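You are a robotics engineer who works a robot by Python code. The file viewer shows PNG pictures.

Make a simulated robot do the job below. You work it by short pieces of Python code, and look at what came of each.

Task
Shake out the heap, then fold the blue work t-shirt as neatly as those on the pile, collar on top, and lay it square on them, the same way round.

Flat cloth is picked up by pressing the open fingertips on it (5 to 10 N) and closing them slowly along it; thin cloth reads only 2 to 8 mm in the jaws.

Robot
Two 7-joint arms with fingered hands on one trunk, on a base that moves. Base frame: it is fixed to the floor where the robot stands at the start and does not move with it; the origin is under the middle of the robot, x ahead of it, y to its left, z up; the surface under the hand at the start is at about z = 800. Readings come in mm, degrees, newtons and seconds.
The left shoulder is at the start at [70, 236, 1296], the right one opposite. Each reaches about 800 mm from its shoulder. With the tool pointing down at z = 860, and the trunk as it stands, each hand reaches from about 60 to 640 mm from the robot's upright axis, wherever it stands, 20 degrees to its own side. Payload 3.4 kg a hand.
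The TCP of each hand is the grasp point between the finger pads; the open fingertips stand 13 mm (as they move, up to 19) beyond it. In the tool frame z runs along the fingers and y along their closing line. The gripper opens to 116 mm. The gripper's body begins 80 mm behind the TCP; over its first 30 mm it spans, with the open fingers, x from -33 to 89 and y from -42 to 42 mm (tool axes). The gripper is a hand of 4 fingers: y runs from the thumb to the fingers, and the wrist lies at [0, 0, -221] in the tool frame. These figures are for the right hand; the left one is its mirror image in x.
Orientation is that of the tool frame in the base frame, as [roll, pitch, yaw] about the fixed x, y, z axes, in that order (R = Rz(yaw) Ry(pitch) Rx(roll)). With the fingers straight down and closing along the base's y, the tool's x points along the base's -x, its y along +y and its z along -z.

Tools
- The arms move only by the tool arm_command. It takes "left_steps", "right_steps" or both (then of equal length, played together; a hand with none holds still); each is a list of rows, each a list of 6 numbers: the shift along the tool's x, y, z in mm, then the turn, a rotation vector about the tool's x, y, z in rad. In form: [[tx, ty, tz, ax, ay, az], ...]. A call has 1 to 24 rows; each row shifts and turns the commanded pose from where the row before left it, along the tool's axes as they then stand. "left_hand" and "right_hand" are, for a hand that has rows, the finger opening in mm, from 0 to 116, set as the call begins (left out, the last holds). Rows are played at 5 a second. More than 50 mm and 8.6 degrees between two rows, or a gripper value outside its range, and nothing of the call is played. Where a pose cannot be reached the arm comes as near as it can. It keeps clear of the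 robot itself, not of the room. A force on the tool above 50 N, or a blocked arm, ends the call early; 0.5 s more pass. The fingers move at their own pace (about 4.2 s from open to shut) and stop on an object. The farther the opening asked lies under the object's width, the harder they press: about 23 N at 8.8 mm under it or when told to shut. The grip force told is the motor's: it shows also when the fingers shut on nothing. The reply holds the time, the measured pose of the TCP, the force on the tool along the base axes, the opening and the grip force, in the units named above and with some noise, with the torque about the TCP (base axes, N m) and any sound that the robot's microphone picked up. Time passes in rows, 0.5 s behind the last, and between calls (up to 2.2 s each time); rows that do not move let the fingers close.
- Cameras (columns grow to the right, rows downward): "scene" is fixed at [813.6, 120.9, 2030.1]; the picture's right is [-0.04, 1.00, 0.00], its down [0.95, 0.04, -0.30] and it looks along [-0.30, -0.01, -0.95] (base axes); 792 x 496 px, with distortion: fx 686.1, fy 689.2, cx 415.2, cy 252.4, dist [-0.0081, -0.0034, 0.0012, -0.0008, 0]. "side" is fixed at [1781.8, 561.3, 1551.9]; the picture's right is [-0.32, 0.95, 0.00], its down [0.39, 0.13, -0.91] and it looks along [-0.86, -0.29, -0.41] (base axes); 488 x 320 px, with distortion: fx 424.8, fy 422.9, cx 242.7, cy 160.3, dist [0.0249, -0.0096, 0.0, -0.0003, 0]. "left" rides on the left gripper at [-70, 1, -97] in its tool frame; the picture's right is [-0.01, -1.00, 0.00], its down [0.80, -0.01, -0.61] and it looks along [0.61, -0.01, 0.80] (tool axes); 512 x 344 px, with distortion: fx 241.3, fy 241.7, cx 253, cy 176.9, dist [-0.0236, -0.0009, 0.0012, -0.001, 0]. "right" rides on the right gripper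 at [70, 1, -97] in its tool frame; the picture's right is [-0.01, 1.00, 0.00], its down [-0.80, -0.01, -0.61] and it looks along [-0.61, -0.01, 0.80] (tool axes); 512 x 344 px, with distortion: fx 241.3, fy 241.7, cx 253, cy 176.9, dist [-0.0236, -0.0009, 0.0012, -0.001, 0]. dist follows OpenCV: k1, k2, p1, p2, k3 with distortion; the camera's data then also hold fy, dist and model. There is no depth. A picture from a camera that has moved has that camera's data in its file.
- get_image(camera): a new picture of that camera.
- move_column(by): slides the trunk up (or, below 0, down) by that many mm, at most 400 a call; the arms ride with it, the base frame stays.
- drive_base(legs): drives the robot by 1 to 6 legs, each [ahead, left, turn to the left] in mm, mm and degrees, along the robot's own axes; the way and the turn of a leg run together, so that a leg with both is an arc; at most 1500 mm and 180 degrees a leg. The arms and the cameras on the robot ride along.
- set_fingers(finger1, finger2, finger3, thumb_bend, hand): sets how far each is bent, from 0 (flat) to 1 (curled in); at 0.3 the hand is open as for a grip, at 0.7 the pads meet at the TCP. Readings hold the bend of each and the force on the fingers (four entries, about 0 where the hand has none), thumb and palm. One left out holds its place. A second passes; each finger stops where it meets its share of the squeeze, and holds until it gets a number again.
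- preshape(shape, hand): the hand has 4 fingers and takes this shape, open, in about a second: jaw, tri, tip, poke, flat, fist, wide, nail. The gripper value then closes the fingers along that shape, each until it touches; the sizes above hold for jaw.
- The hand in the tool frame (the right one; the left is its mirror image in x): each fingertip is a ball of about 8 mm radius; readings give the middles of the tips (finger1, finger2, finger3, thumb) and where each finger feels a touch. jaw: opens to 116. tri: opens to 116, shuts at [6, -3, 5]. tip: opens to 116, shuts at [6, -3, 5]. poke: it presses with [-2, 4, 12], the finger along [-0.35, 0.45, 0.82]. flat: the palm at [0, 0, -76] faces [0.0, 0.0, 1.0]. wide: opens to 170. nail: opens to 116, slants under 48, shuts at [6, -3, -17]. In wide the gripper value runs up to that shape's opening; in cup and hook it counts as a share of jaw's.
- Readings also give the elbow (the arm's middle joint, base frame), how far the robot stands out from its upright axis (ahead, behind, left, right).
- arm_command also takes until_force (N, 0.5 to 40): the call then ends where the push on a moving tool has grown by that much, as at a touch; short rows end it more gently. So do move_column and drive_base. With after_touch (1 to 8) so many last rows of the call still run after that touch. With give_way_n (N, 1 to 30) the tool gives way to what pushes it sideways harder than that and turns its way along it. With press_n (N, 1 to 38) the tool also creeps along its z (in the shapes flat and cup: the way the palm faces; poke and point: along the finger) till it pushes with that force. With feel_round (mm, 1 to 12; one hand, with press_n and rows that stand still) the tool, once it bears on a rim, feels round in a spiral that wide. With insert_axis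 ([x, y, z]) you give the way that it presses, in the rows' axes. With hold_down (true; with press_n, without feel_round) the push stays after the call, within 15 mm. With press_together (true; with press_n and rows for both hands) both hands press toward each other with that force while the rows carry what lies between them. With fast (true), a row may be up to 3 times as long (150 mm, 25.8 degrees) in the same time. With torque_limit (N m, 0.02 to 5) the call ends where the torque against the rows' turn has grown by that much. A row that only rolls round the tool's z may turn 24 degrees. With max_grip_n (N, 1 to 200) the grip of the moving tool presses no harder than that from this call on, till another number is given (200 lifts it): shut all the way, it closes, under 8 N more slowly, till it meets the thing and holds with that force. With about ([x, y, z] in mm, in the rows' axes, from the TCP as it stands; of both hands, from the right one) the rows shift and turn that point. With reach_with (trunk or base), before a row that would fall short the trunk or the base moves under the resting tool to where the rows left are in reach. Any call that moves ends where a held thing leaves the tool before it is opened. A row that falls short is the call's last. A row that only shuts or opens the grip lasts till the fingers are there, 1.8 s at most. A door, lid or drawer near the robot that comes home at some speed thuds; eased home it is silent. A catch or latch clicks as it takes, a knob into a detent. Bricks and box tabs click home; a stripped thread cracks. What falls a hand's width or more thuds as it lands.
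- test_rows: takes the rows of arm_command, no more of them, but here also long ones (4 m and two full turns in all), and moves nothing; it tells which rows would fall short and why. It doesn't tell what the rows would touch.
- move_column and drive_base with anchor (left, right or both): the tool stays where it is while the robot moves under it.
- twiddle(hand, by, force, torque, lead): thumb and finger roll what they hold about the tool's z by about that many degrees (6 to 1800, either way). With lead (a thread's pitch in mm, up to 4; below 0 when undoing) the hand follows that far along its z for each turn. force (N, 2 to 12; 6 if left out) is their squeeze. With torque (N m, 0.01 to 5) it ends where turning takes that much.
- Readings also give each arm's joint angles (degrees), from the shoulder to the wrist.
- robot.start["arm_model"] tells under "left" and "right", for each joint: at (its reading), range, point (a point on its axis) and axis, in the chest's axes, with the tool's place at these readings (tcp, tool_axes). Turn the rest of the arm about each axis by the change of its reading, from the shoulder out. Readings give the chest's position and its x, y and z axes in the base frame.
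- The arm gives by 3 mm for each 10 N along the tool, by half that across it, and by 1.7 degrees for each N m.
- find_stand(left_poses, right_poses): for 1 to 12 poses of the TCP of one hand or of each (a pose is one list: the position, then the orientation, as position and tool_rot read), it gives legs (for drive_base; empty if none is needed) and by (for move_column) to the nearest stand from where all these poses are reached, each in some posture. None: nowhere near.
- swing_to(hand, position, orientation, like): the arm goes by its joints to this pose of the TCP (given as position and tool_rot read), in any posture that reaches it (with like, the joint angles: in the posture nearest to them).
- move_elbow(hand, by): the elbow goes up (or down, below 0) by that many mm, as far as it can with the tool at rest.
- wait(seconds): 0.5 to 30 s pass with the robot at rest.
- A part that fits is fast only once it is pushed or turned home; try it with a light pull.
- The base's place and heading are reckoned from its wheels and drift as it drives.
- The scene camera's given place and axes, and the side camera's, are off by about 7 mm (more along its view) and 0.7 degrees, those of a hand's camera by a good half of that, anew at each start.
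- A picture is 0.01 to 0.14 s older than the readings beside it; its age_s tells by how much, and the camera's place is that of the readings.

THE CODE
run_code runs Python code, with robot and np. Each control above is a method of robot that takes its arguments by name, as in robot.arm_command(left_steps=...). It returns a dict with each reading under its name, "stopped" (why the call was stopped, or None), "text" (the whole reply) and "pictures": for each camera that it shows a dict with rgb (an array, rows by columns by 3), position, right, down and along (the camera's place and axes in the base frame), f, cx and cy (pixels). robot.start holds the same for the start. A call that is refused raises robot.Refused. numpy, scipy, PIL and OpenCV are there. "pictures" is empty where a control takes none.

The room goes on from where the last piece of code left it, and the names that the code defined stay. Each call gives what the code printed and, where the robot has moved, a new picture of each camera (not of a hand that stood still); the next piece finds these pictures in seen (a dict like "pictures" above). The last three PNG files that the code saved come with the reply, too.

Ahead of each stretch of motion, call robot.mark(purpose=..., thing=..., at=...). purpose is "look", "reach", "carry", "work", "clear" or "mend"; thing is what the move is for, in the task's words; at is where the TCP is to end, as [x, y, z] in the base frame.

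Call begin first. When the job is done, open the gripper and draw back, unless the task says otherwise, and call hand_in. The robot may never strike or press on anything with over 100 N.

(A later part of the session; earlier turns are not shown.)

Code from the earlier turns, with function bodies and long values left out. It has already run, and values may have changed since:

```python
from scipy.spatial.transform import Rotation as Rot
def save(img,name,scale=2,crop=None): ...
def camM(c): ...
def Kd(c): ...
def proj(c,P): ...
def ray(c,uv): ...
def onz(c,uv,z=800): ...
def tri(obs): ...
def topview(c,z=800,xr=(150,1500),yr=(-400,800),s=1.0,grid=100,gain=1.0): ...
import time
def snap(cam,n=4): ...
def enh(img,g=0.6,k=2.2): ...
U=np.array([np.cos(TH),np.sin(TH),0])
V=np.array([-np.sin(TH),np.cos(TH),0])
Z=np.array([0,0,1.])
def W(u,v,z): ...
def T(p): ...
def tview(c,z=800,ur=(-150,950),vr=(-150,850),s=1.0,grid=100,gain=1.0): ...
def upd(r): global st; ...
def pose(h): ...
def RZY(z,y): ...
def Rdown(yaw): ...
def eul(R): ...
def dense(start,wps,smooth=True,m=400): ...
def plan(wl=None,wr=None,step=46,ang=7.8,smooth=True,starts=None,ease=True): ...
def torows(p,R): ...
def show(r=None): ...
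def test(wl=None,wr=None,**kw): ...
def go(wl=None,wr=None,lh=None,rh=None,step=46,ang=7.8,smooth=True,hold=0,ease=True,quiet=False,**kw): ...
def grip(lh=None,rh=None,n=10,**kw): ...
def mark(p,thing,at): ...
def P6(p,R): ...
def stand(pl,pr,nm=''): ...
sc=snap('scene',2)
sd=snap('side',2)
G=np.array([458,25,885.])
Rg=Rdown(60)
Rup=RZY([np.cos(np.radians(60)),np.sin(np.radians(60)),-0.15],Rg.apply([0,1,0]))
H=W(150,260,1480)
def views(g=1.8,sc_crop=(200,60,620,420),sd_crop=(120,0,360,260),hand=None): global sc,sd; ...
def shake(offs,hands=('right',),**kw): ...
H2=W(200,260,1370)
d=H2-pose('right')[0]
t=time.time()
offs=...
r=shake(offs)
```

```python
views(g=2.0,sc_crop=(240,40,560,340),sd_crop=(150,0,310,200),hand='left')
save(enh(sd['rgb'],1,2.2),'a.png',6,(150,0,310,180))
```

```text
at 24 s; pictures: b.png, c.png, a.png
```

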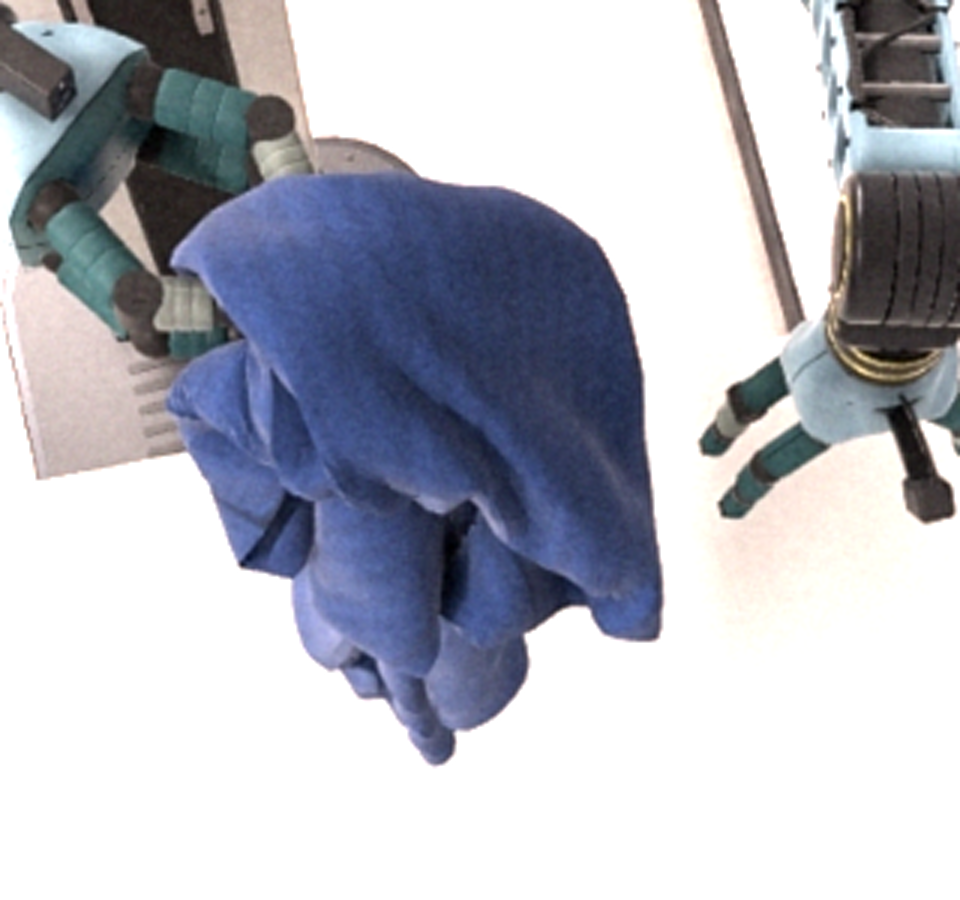

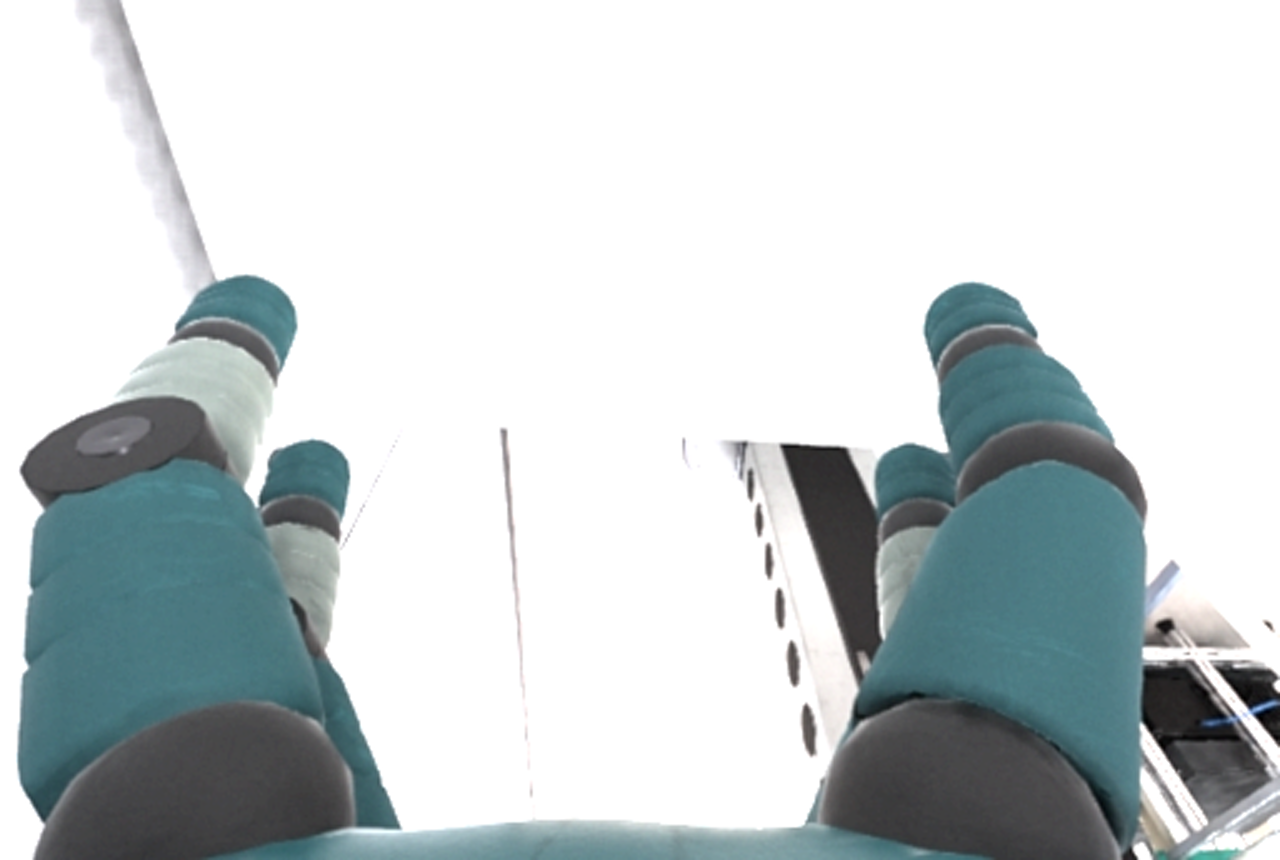

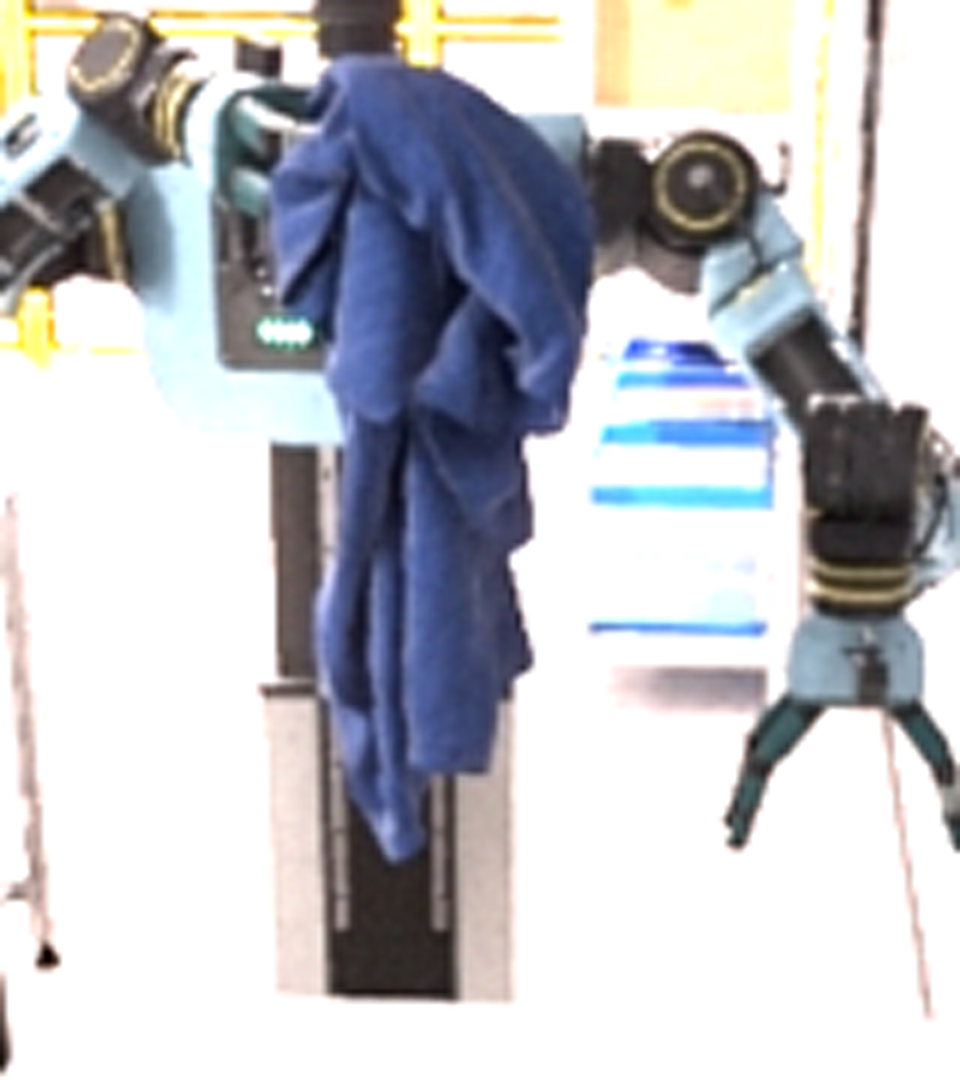

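```python
p,e=tri([(sc,[385,294]),(sd,[216.7,143.5])]);print(T(p),e)
p2,e=tri([(sc,[459,252]),(sd,[243,71.5])]);print(T(p2),e)
def Rh(az,el=0,roll=0):
    # tool pointing at azimuth az (from +u toward +v), elevation el; closing line level, tool x downward
    a=np.radians(az);e=np.radians(el)
    d=np.cos(a)*U+np.sin(a)*V; l=-np.sin(a)*U+np.cos(a)*V
    return RZY(np.cos(e)*d+np.sin(e)*Z,l)*Rot.from_euler('z',roll,degrees=True)
RL=Rh(-55,-15)
tgt=p+[0,0,35]
pre=tgt-RL.apply([0,0,130])
print(T(pre))
test(wl=[(pre,RL),(tgt,RL)])
```

```text
[ 284.1  281.8 1021.3] [3.9516422838636642, 3.951642283863628]
[ 314.8  373.  1271. ] [4.870878673023313, 4.870878673023284]
[ 212.1  384.6 1090. ]
rows 16 every row is in reach
left fingertips at the last pose, as now bent (base frame): [[619.0, 103.0, 1074.0], [611.0, 110.0, 1038.0], [524.0, 10.0, 1038.0], [532.0, 4.0, 1074.0]]
at 24 s; pictures: scene, side
```

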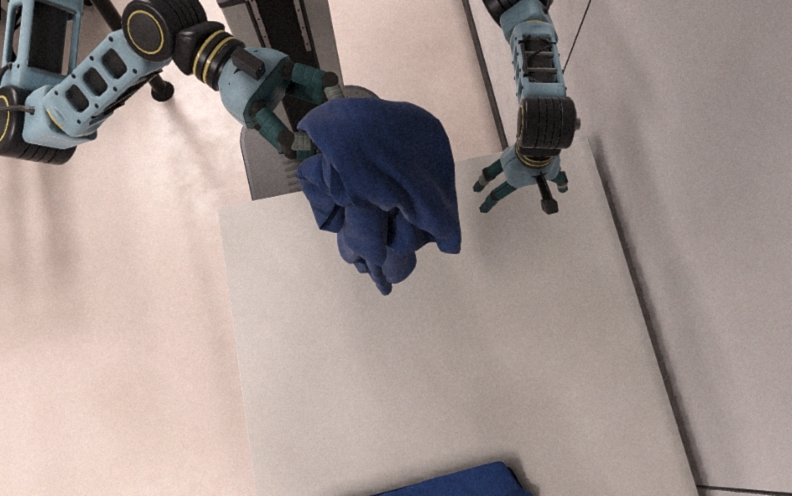

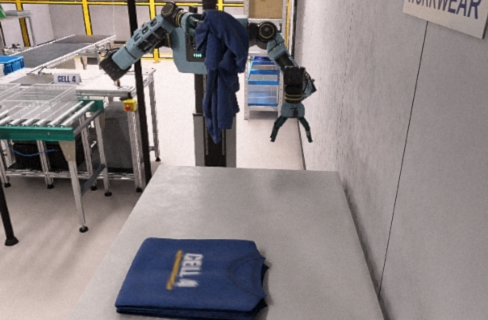

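```python
RL=Rh(-60,-5)
pre=W(255,278,1030)-RL.apply([0,0,170])
mark('reach','lowest corner of the t-shirt',W(255,278,1030))
r=go(wl=[(pre,RL)],lh=90)
sc=snap('scene',2);sd=snap('side',2);lc=snap('left',2)
save(enh(lc['rgb'],1,1.6),'c.png',2.5)
```

```text
t 28.2 stopped None base [13.8, -181.1, 17.8] chest z 1295.7
  left T [ 169.5  423.9 1045.6] rot [-177.3, 84.9, 136.5] F [2.5, -3.7, 6.5] w 89.3 gf 0.0 elbT [-235.5  529.5 1046. ] q [  1.  23.  12.  93. 104. -75.  11.]
  right T [ 200.6  260.8 1370.1] rot [-179.4, 81.6, -119.5] F [-0.1, -1.5, 0.5] w 0.0 gf 23.9 elbT [  21.9 -137.2 1216. ] q [  67.   26.  -46.  122. -144.   63.  129.]
  >> ["left joints allow a turn about the tool's z of: [180.0, -190.0]"]
at 28 s; pictures: scene, left, side, c.png
```

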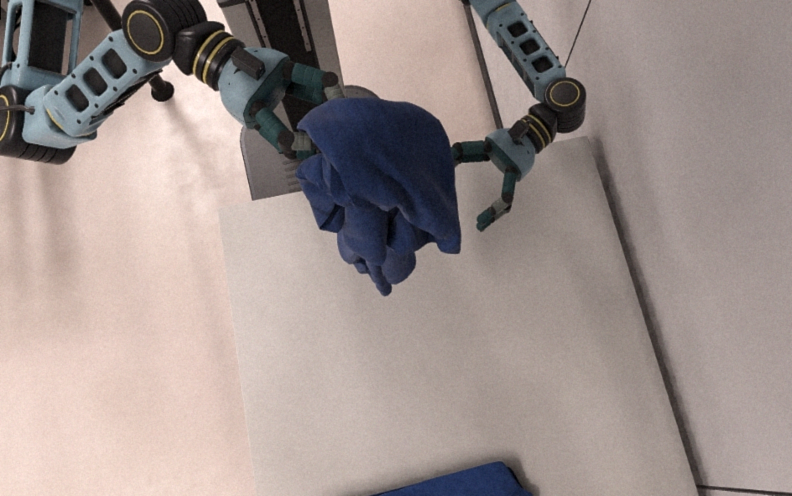

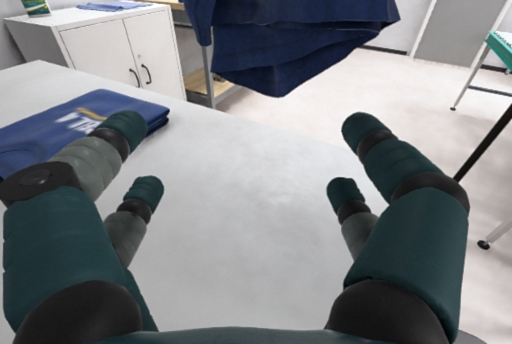

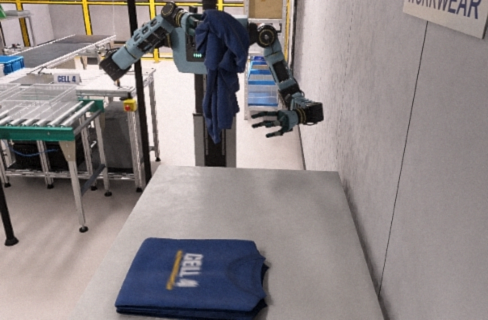

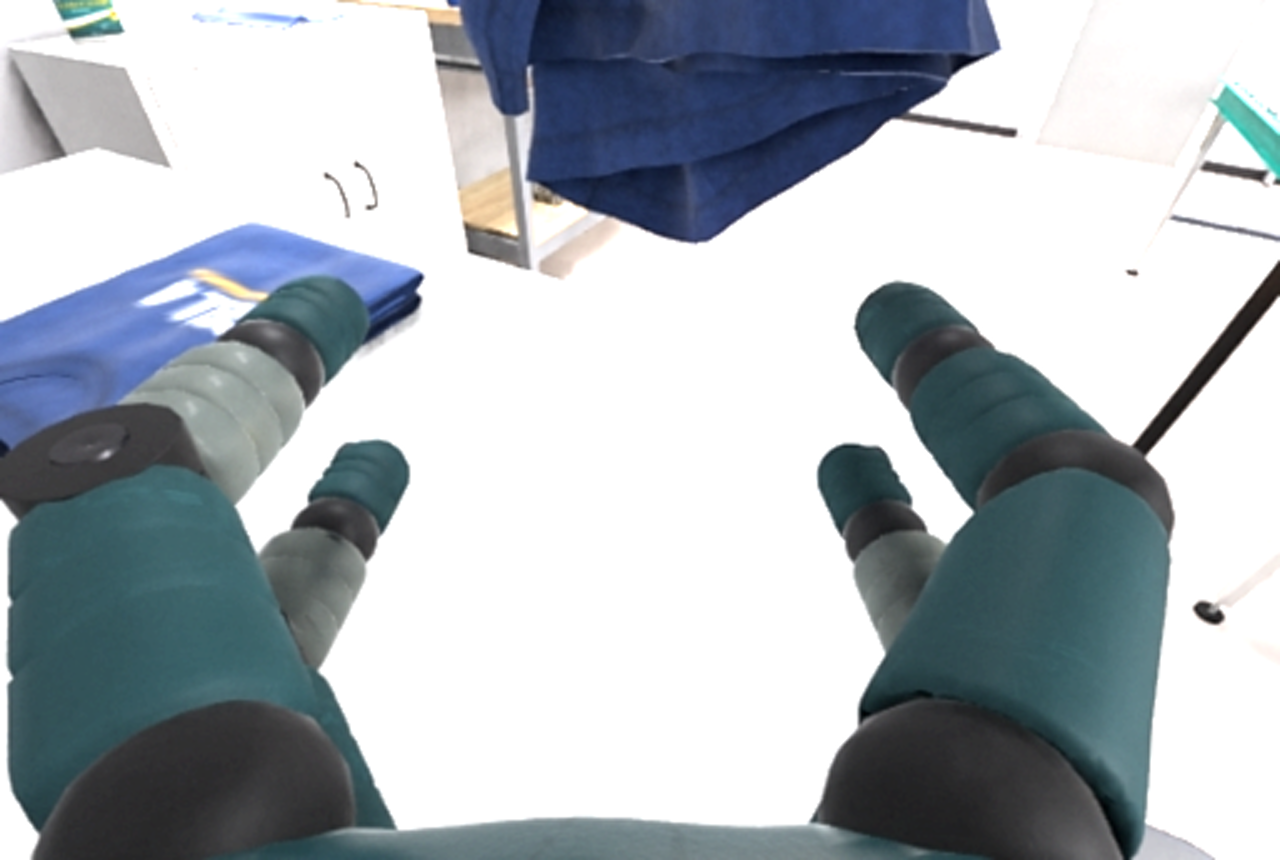

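```python
p,e=tri([(lc,[278,96]),(sd,[216.7,143.5])]);print(T(p),e)
print('seam top', T(tri([(lc,[275,68]),(sd,[216.5,134])])[0]))
print('tip', T(tri([(lc,[205,46]),(sc,[385,294])])[0]),tri([(lc,[205,46]),(sc,[385,294])])[1])
print('far corner',T(onz(lc,[[40,60]])))
save(enh(lc['rgb'],1,3),'c.png',6,(180,0,410,110))
save(enh(sd['rgb'],1,2.5),'a.png',12,(190,70,260,150))
```

```text
[ 231.5  267.  1004.7] [5.78823572428996, 5.788235724289935]
seam top [ 234.7  269.4 1038.1]
tip [ 297.5  289.7 1058.2] [6.362356854642855, 6.362356854642812]
far corner [1465.4   18.7  800. ]
at 28 s; pictures: c.png, a.png
```

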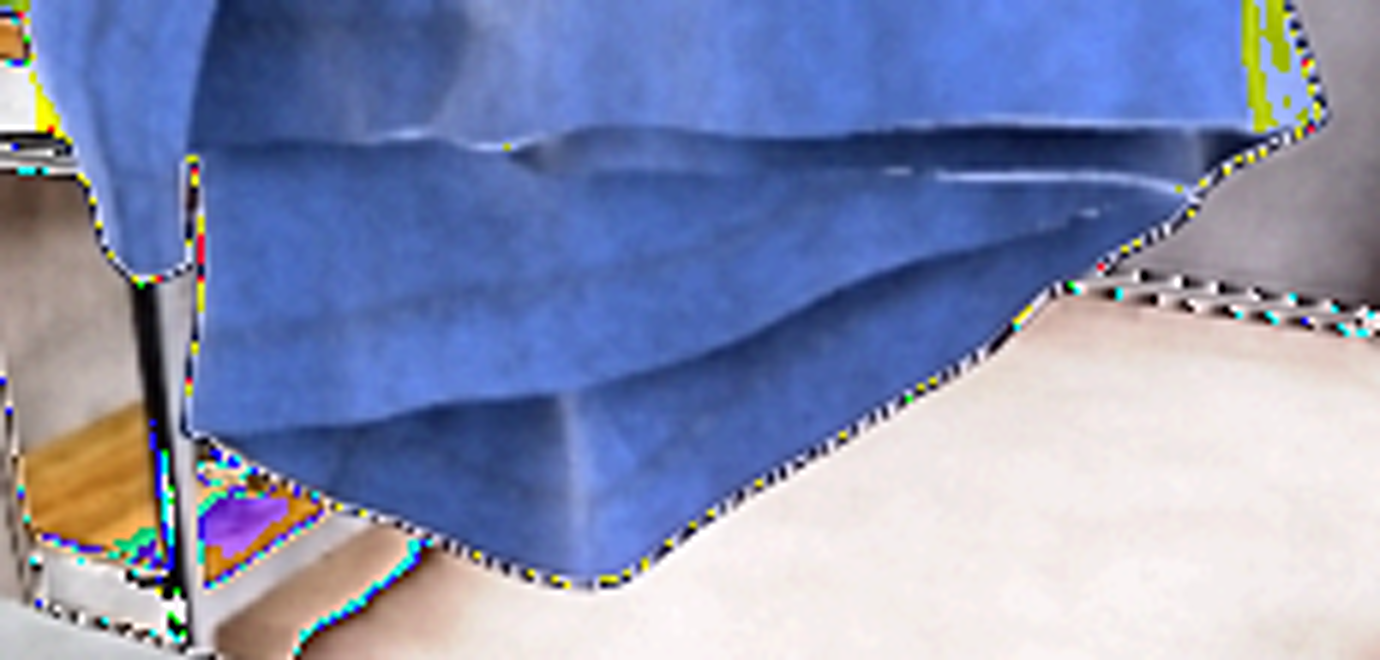

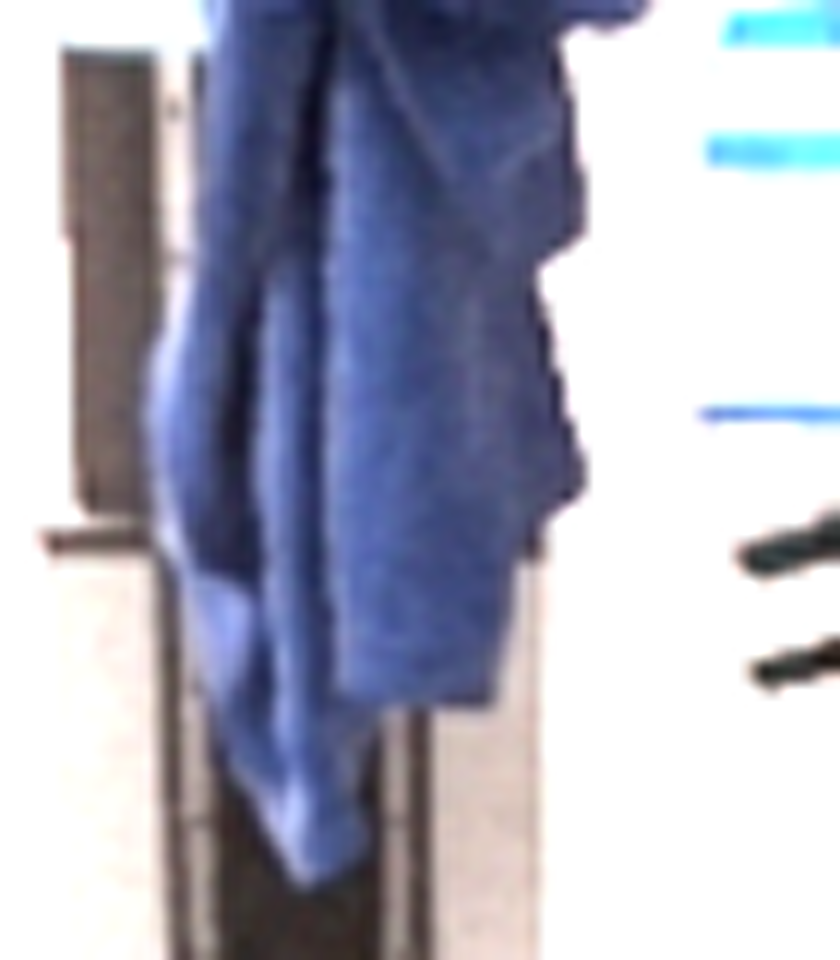

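```python
def enh(img,g=1,k=2.0): return np.clip(img.astype(float)*k,0,255).astype(np.uint8)
for uv in ([212,72],[278,96],[245,88],[379,31],[399,19]):
    print(uv,[ (T(tri([(lc,uv),(sd,s)])[0]),np.round(tri([(lc,uv),(sd,s)])[1][0],1)) for s in ([216,143.8],[219,129],[231,129],[238.5,110])])
for uv in ([212,72],[278,96],[379,31]):
    v=ray(lc,uv)[0]
    print(uv,[ (T(lc['position']+v*d),proj(sd,lc['position']+v*d)[0],proj(sc,lc['position']+v*d)[0]) for d in (220,260,300)])
save(enh(sc['rgb'],1,2.5),'b.png',10,(320,210,440,305))
```

```text
[212, 72] [(array([ 306.8,  279.7, 1027.6]), np.float64(1.6)), (array([ 281.4,  296.2, 1053.9]), np.float64(19.7)), (array([ 261.7,  328.5, 1057.1]), np.float64(9.4)), (array([ 222.6,  360.4, 1093. ]), np.float64(30.2))]
[278, 96] [(array([ 232.5,  264.7, 1003.8]), np.float64(5.7)), (array([ 215.2,  283.2, 1033.9]), np.float64(14.3)), (array([ 204. ,  318.9, 1040.3]), np.float64(4.3)), (array([ 179. ,  353.6, 1081.3]), np.float64(27.0))]
[245, 88] [(array([ 268. ,  272.8, 1013.2]), np.float64(0.2)), (array([ 246.6,  290.5, 1041.9]), np.float64(18.7)), (array([ 231.3,  324.2, 1046.9]), np.float64(8.3)), (array([ 199.4,  357.7, 1085.9]), np.float64(29.7))]
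[379, 31] [(array([ 168.3,  250.2, 1029.7]), np.float64(54.1)), (array([ 156.8,  264. , 1055.7]), np.float64(28.8)), (array([ 154.2,  306.3, 1059.6]), np.float64(32.2)), (array([ 140.8,  336.9, 1094.7]), np.float64(0.9))]
[399, 19] [(array([ 158.7,  251.1, 1033.7]), np.float64(61.2)), (array([ 147.6,  263.5, 1059.3]), np.float64(35.2)), (array([ 146.5,  306.5, 1062.7]), np.float64(37.5)), (array([ 134.2,  335.9, 1097.1]), np.float64(5.2))]
[212, 72] [(array([ 257.3,  341.7, 1053.1]), array([236.6, 132.2]), array([417.9, 264.6])), (array([ 281.2,  312.4, 1040.2]), array([227. , 138.1]), array([401.8, 286. ])), (array([ 305.2,  283. , 1027.4]), array([217.3, 144.1]), array([385.8, 307.3]))]
[278, 96] [(array([ 206.2,  318.4, 1035.4]), array([231.4, 131.6]), array([396.3, 239.2])), (array([ 220.9,  284.8, 1019.4]), array([221.3, 137.1]), array([377. , 255.5])), (array([ 235.6,  251.2, 1003.4]), array([211.2, 142.7]), array([358. , 271.6]))]
[379, 31] [(array([ 145.1,  286.9, 1087.3]), array([224.3, 111.7]), array([366.6, 193.5])), (array([ 148.7,  247.7, 1080.7]), array([213.3, 113.5]), array([341.3, 202.3])), (array([ 152.3,  208.4, 1074.1]), array([202.3, 115.3]), array([316.1, 211.1]))]
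at 28 s; pictures: b.png
```

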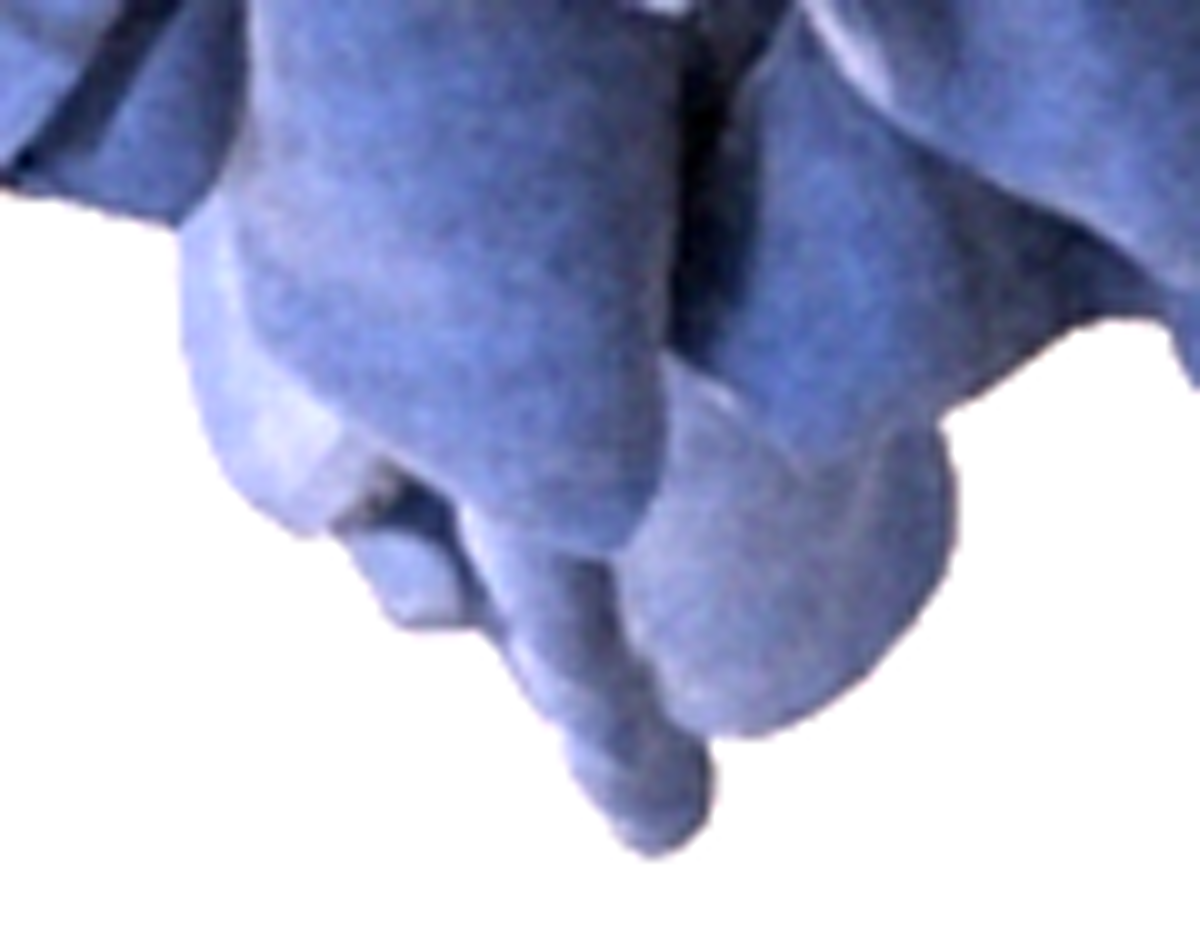

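```python
RL=Rh(-35,8)
tgt=W(234,266,1022)+RL.apply([0,0,6])
mark('reach','hem corner of the t-shirt',tgt)
r=go(wl=[(tgt-RL.apply([0,0,75])+[0,0,-5],Rh(-40,5)),(tgt,RL)])
lc=snap('left',1);save(enh(lc['rgb'],1,2),'c.png',2.5)
```

```text
t 30.1 stopped None base [13.8, -181.1, 17.8] chest z 1295.3
  left T [ 239.   260.8 1022.6] rot [1.3, 81.9, -19.9] F [2.7, -3.3, 8.8] w 89.3 gf 0.1 elbT [-245.5  371.3 1025. ] q [ -4. -10.  -1.  93.  94. -40. -12.]
  right T [ 200.5  259.6 1370.3] rot [-179.6, 81.7, -119.7] F [0.0, -1.4, 0.7] w 0.0 gf 22.9 elbT [  21.9 -137.2 1216. ] q [  67.   26.  -46.  122. -144.   63.  129.]
  >> ["left joints allow a turn about the tool's z of: [40.0, -220.0]"]
at 31 s; pictures: scene, left, side, c.png
```

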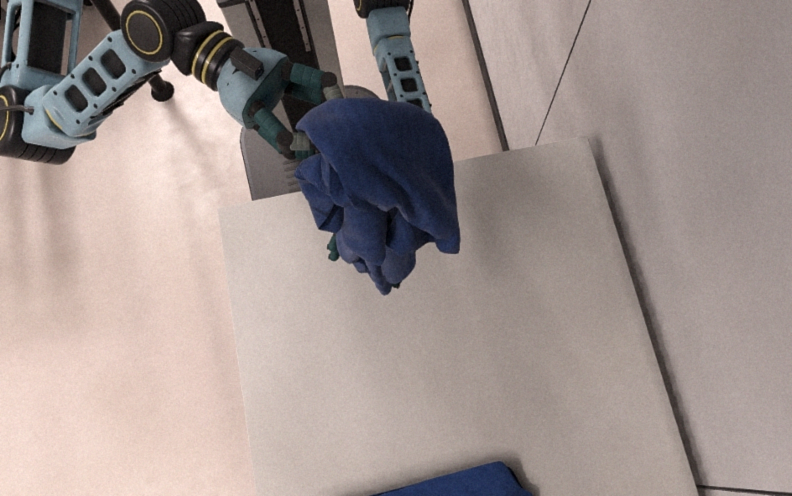

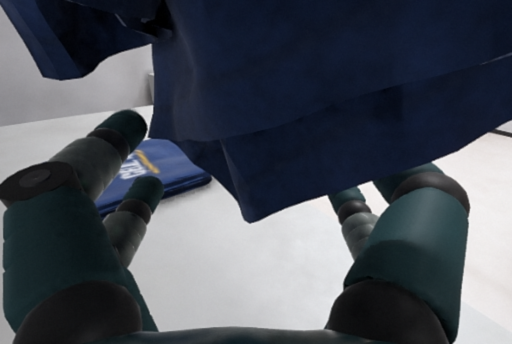

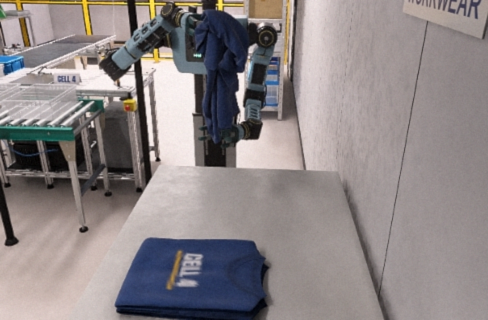

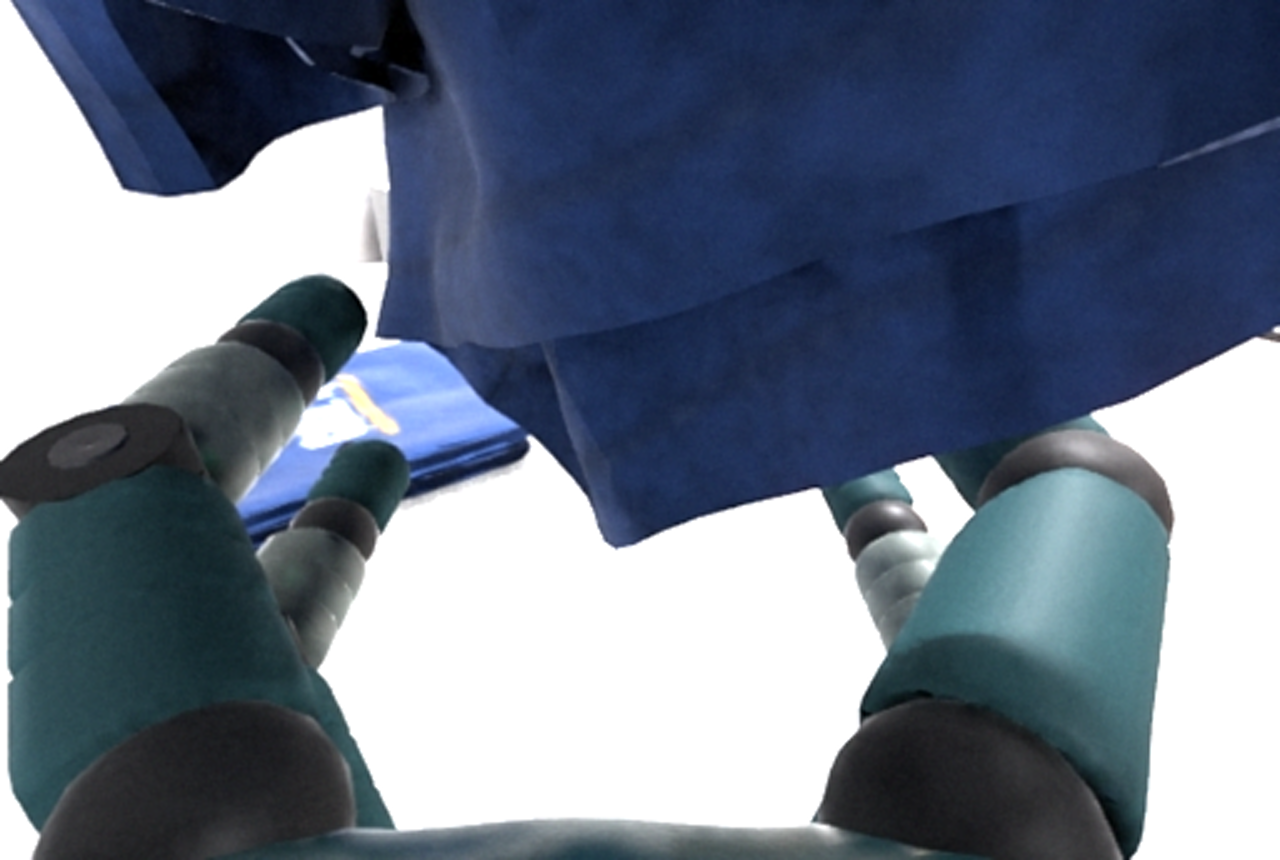

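```python
mark('reach','hem corner of the t-shirt',pose('left')[0])
r=grip(lh=0,n=14)
lc=snap('left',1);save(enh(lc['rgb'],1,2),'c.png',2.5)
```

```text
t 38.8 stopped None base [13.8, -181.1, 17.8] chest z 1295.3
  left T [ 239.4  262.1 1023.3] rot [1.3, 81.9, -19.9] F [2.8, -3.8, 8.0] w 0.0 gf 23.4 elbT [-245.5  371.3 1025. ] q [ -4. -10.  -1.  93.  94. -40. -11.]
  right T [ 200.7  259.6 1370.2] rot [-179.6, 81.7, -119.7] F [0.3, -1.5, 0.4] w 0.0 gf 23.0 elbT [  21.9 -137.2 1215. ] q [  67.   26.  -46.  122. -144.   63.  129.]
  >> ["left joints allow a turn about the tool's z of: [50.0, -220.0]"]
at 39 s; pictures: scene, left, side, c.png
```

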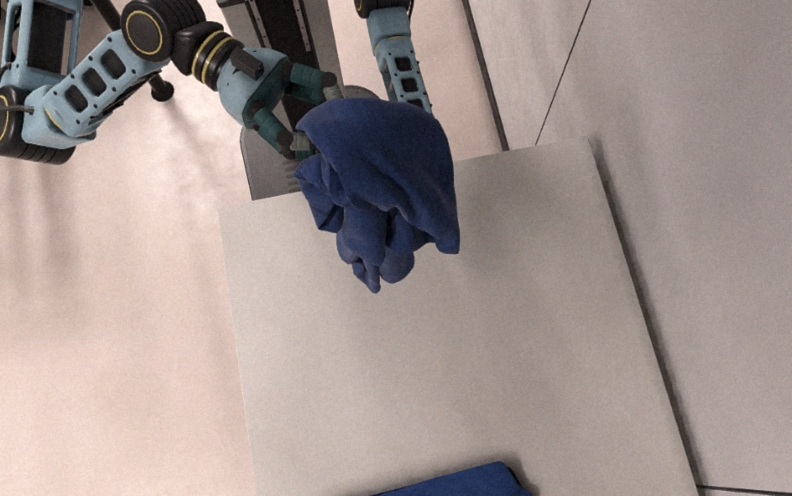

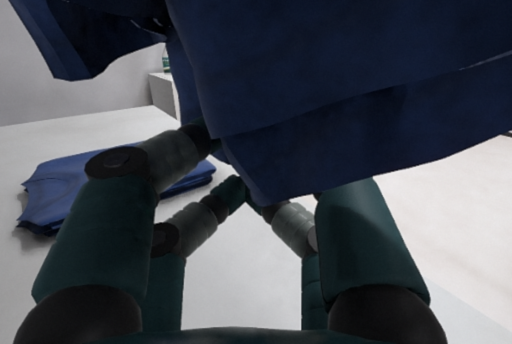

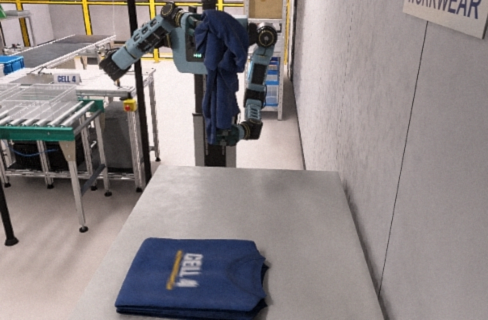

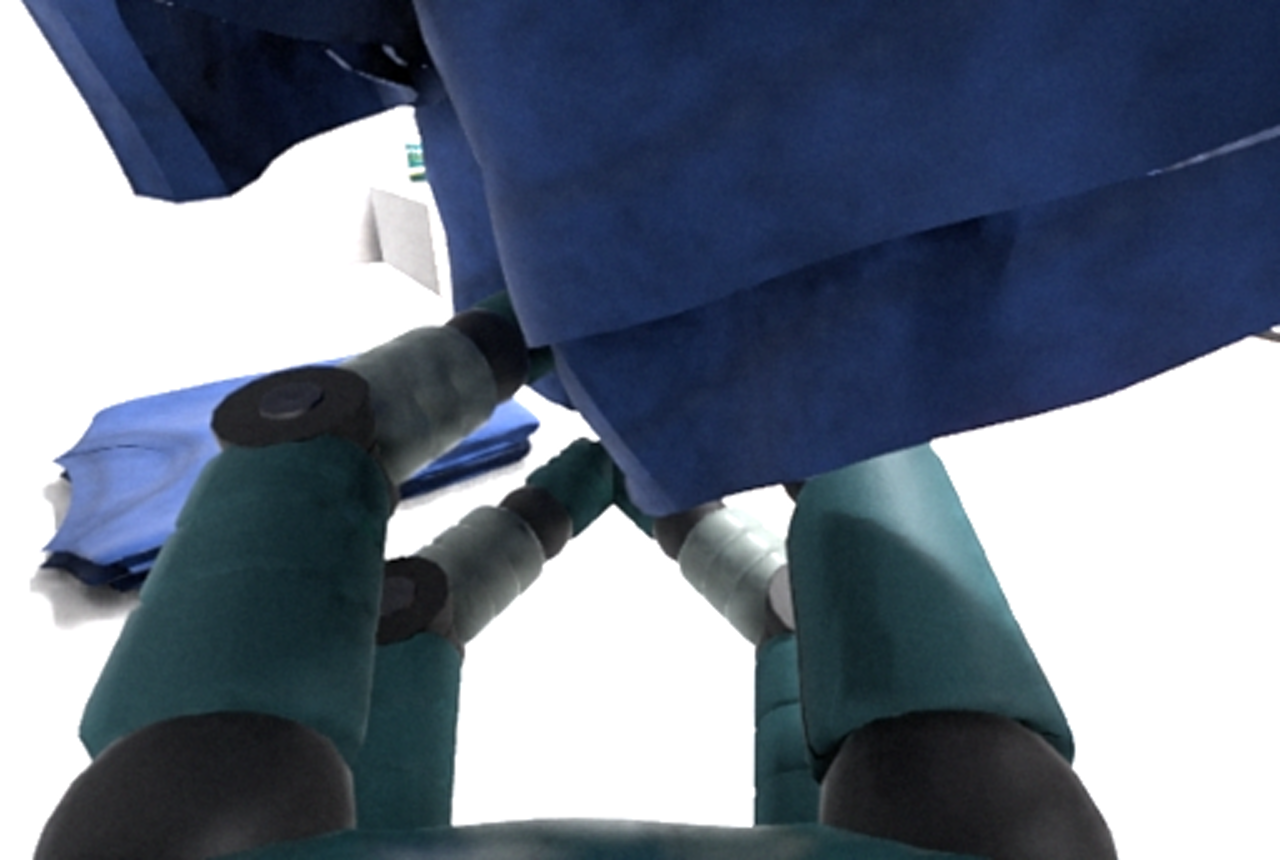

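```python
RL2=Rh(-45,-10)
pl=W(230,420,1380);pr=W(200,190,1200)
mark('work','shake out the heap',pl)
Rr=pose('right')[1]
r=go(wl=[(W(240,420,1130),Rh(-40,0)),(pl,RL2)],wr=[(W(200,205,1320),Rr),(pr,Rh(46,-25))])
```

```text
t 42.3 stopped None base [13.8, -181.1, 17.8] chest z 1295.2
  left T [ 229.6  420.4 1379.7] rot [180.0, 80.1, 149.0] F [2.1, -3.9, 5.0] w 0.0 gf 22.9 elbT [ -98.3  597.7 1167. ] q [ 46.  38.   1. 108.  84. -73.  75.]
  right T [ 200.   190.9 1200.1] rot [179.2, 65.0, -120.7] F [-0.2, -0.6, 1.6] w 0.0 gf 23.0 elbT [ -41.1 -217.5 1176. ] q [  50.   44.  -49.  129. -137.   57.  122.]
  >> ["left joints allow a turn about the tool's z of: [240.0, -100.0]", "right joints allow a turn about the tool's z of: [90.0, -360.0]"]
at 43 s; pictures: scene, right, left, side
```

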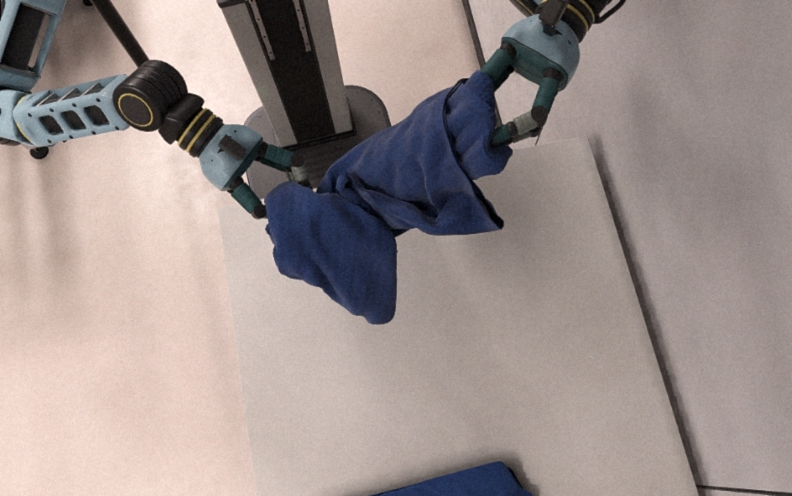

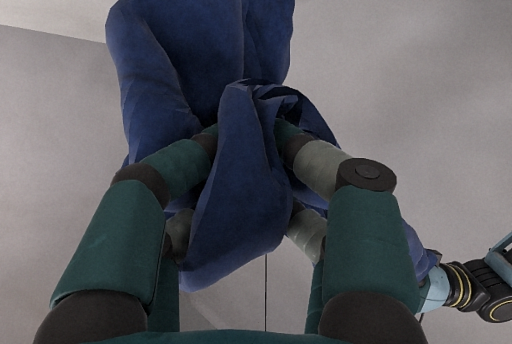

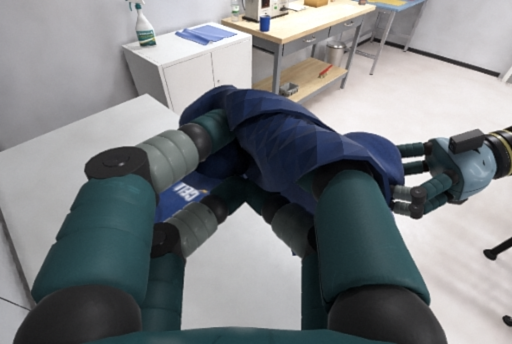

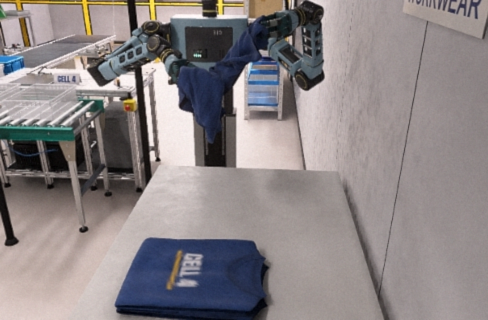

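```python
pr0,Rr=pose('right')
pl=W(220,340,1620);pr=W(120,70,1150)
mark('work','shake out the heap',pl)
r=grip(rh=90,n=7)
test(wl=[(pl,Rh(-45,0))],wr=[(pr,Rh(46,-15))])
r=go(wl=[(pl,Rh(-45,0))],wr=[(pr,Rh(46,-15))])
```

```text
t 45.3 stopped None base [13.8, -181.1, 17.8] chest z 1295.2
  left T [ 230.1  420.6 1379.8] rot [-179.8, 80.1, 149.1] F [2.2, -3.9, 5.5] w 0.0 gf 22.7 elbT [ -97.3  597.5 1167. ] q [ 46.  38.   1. 108.  84. -73.  75.]
  right T [ 200.   190.9 1200.2] rot [179.5, 64.9, -120.5] F [0.2, -1.1, 1.7] w 89.8 gf 0.1 elbT [ -41.1 -217.5 1176. ] q [  50.   44.  -49.  129. -137.   57.  122.]
  >> ["right joints allow a turn about the tool's z of: [90.0, -360.0]"]
rows 7 right hand would fall short: row 5, 6, 7 (row 5: joint 4 at its end (1 is at the shoulder); short by 13.0 mm and 1.0 degrees; the last pose is in reach with the trunk moved by 50.0 mm; with reach_with the robot looks for a place from which the rows are in reach)
left fingertips at the last pose, as now bent (base frame): [[503.0, 109.0, 1639.0], [499.0, 104.0, 1601.0], [494.0, 95.0, 1601.0], [495.0, 96.0, 1639.0]]
right fingertips at the last pose, as now bent (base frame): [[413.0, -156.0, 1130.0], [418.0, -148.0, 1167.0], [511.0, -202.0, 1167.0], [505.0, -210.0, 1130.0]]
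t 48.2 stopped None base [13.8, -181.1, 17.8] chest z 1295.2
  left T [ 222.2  359.2 1560. ] rot [177.2, 87.3, 145.9] F [2.0, -3.2, 5.5] w 0.0 gf 23.7 elbT [ -27.8  561.8 1284. ] q [ 81.  29. -12.  94.  77. -75.  89.]
  right T [ 147.4  110.7 1166. ] rot [179.8, 71.7, -120.3] F [0.4, -1.4, 1.7] w 89.8 gf 0.1 elbT [-150.3 -306.  1217. ] q [  23.   73.  -36.  144. -148.   31.  131.]
  >> ['right hand out of reach, approached as far as the arm can: row 5 (row 5: joint 4 at its end (1 is at the shoulder); short by 13.0 mm and 1.0 degrees)', "left joints allow a turn about the tool's z of: [260.0, -110.0]", "right joints allow a turn about the tool's z of: [110.0, -320.0]"]
at 48 s; pictures: scene, right, left, side
```

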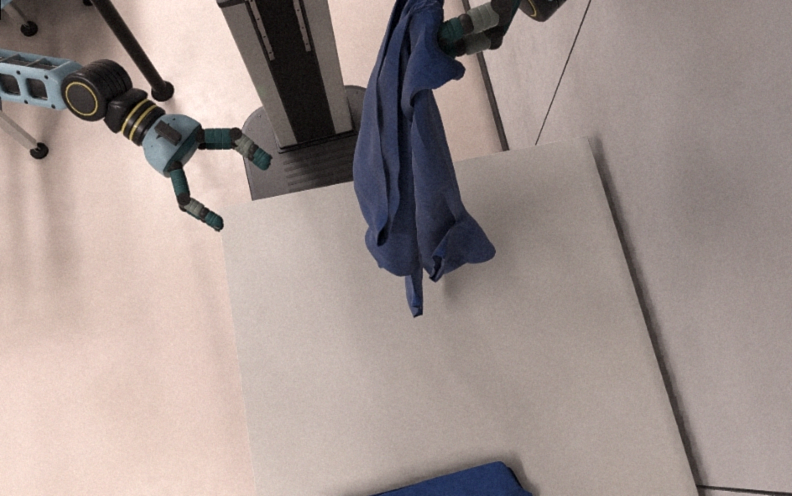

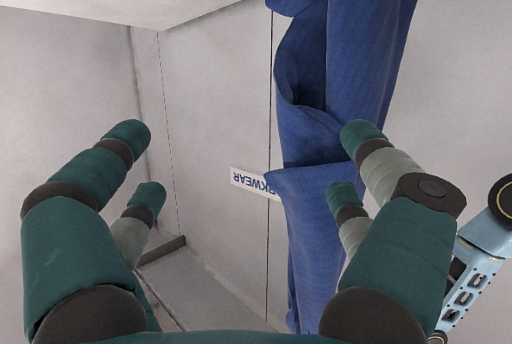

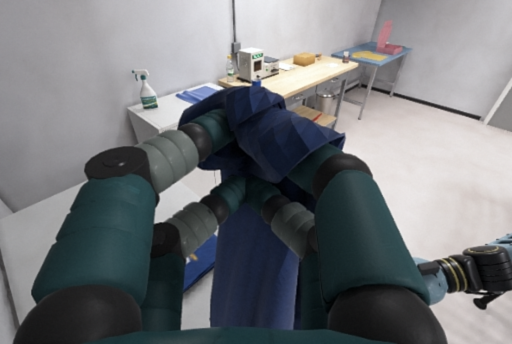

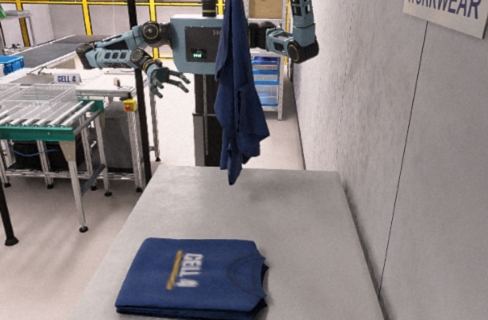

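```python
sc=snap('scene',3);sd=snap('side',4);rc=snap('right',3)
save(enh(sd['rgb'],1,2.5),'a.png',6,(185,0,295,195))
save(enh(sc['rgb'],1,2.3),'b.png',4,(320,0,540,330))
save(enh(rc['rgb'],1,2.0)[::-1,::-1],'c.png',3)
```

```text
at 53 s; pictures: a.png, b.png, c.png
```

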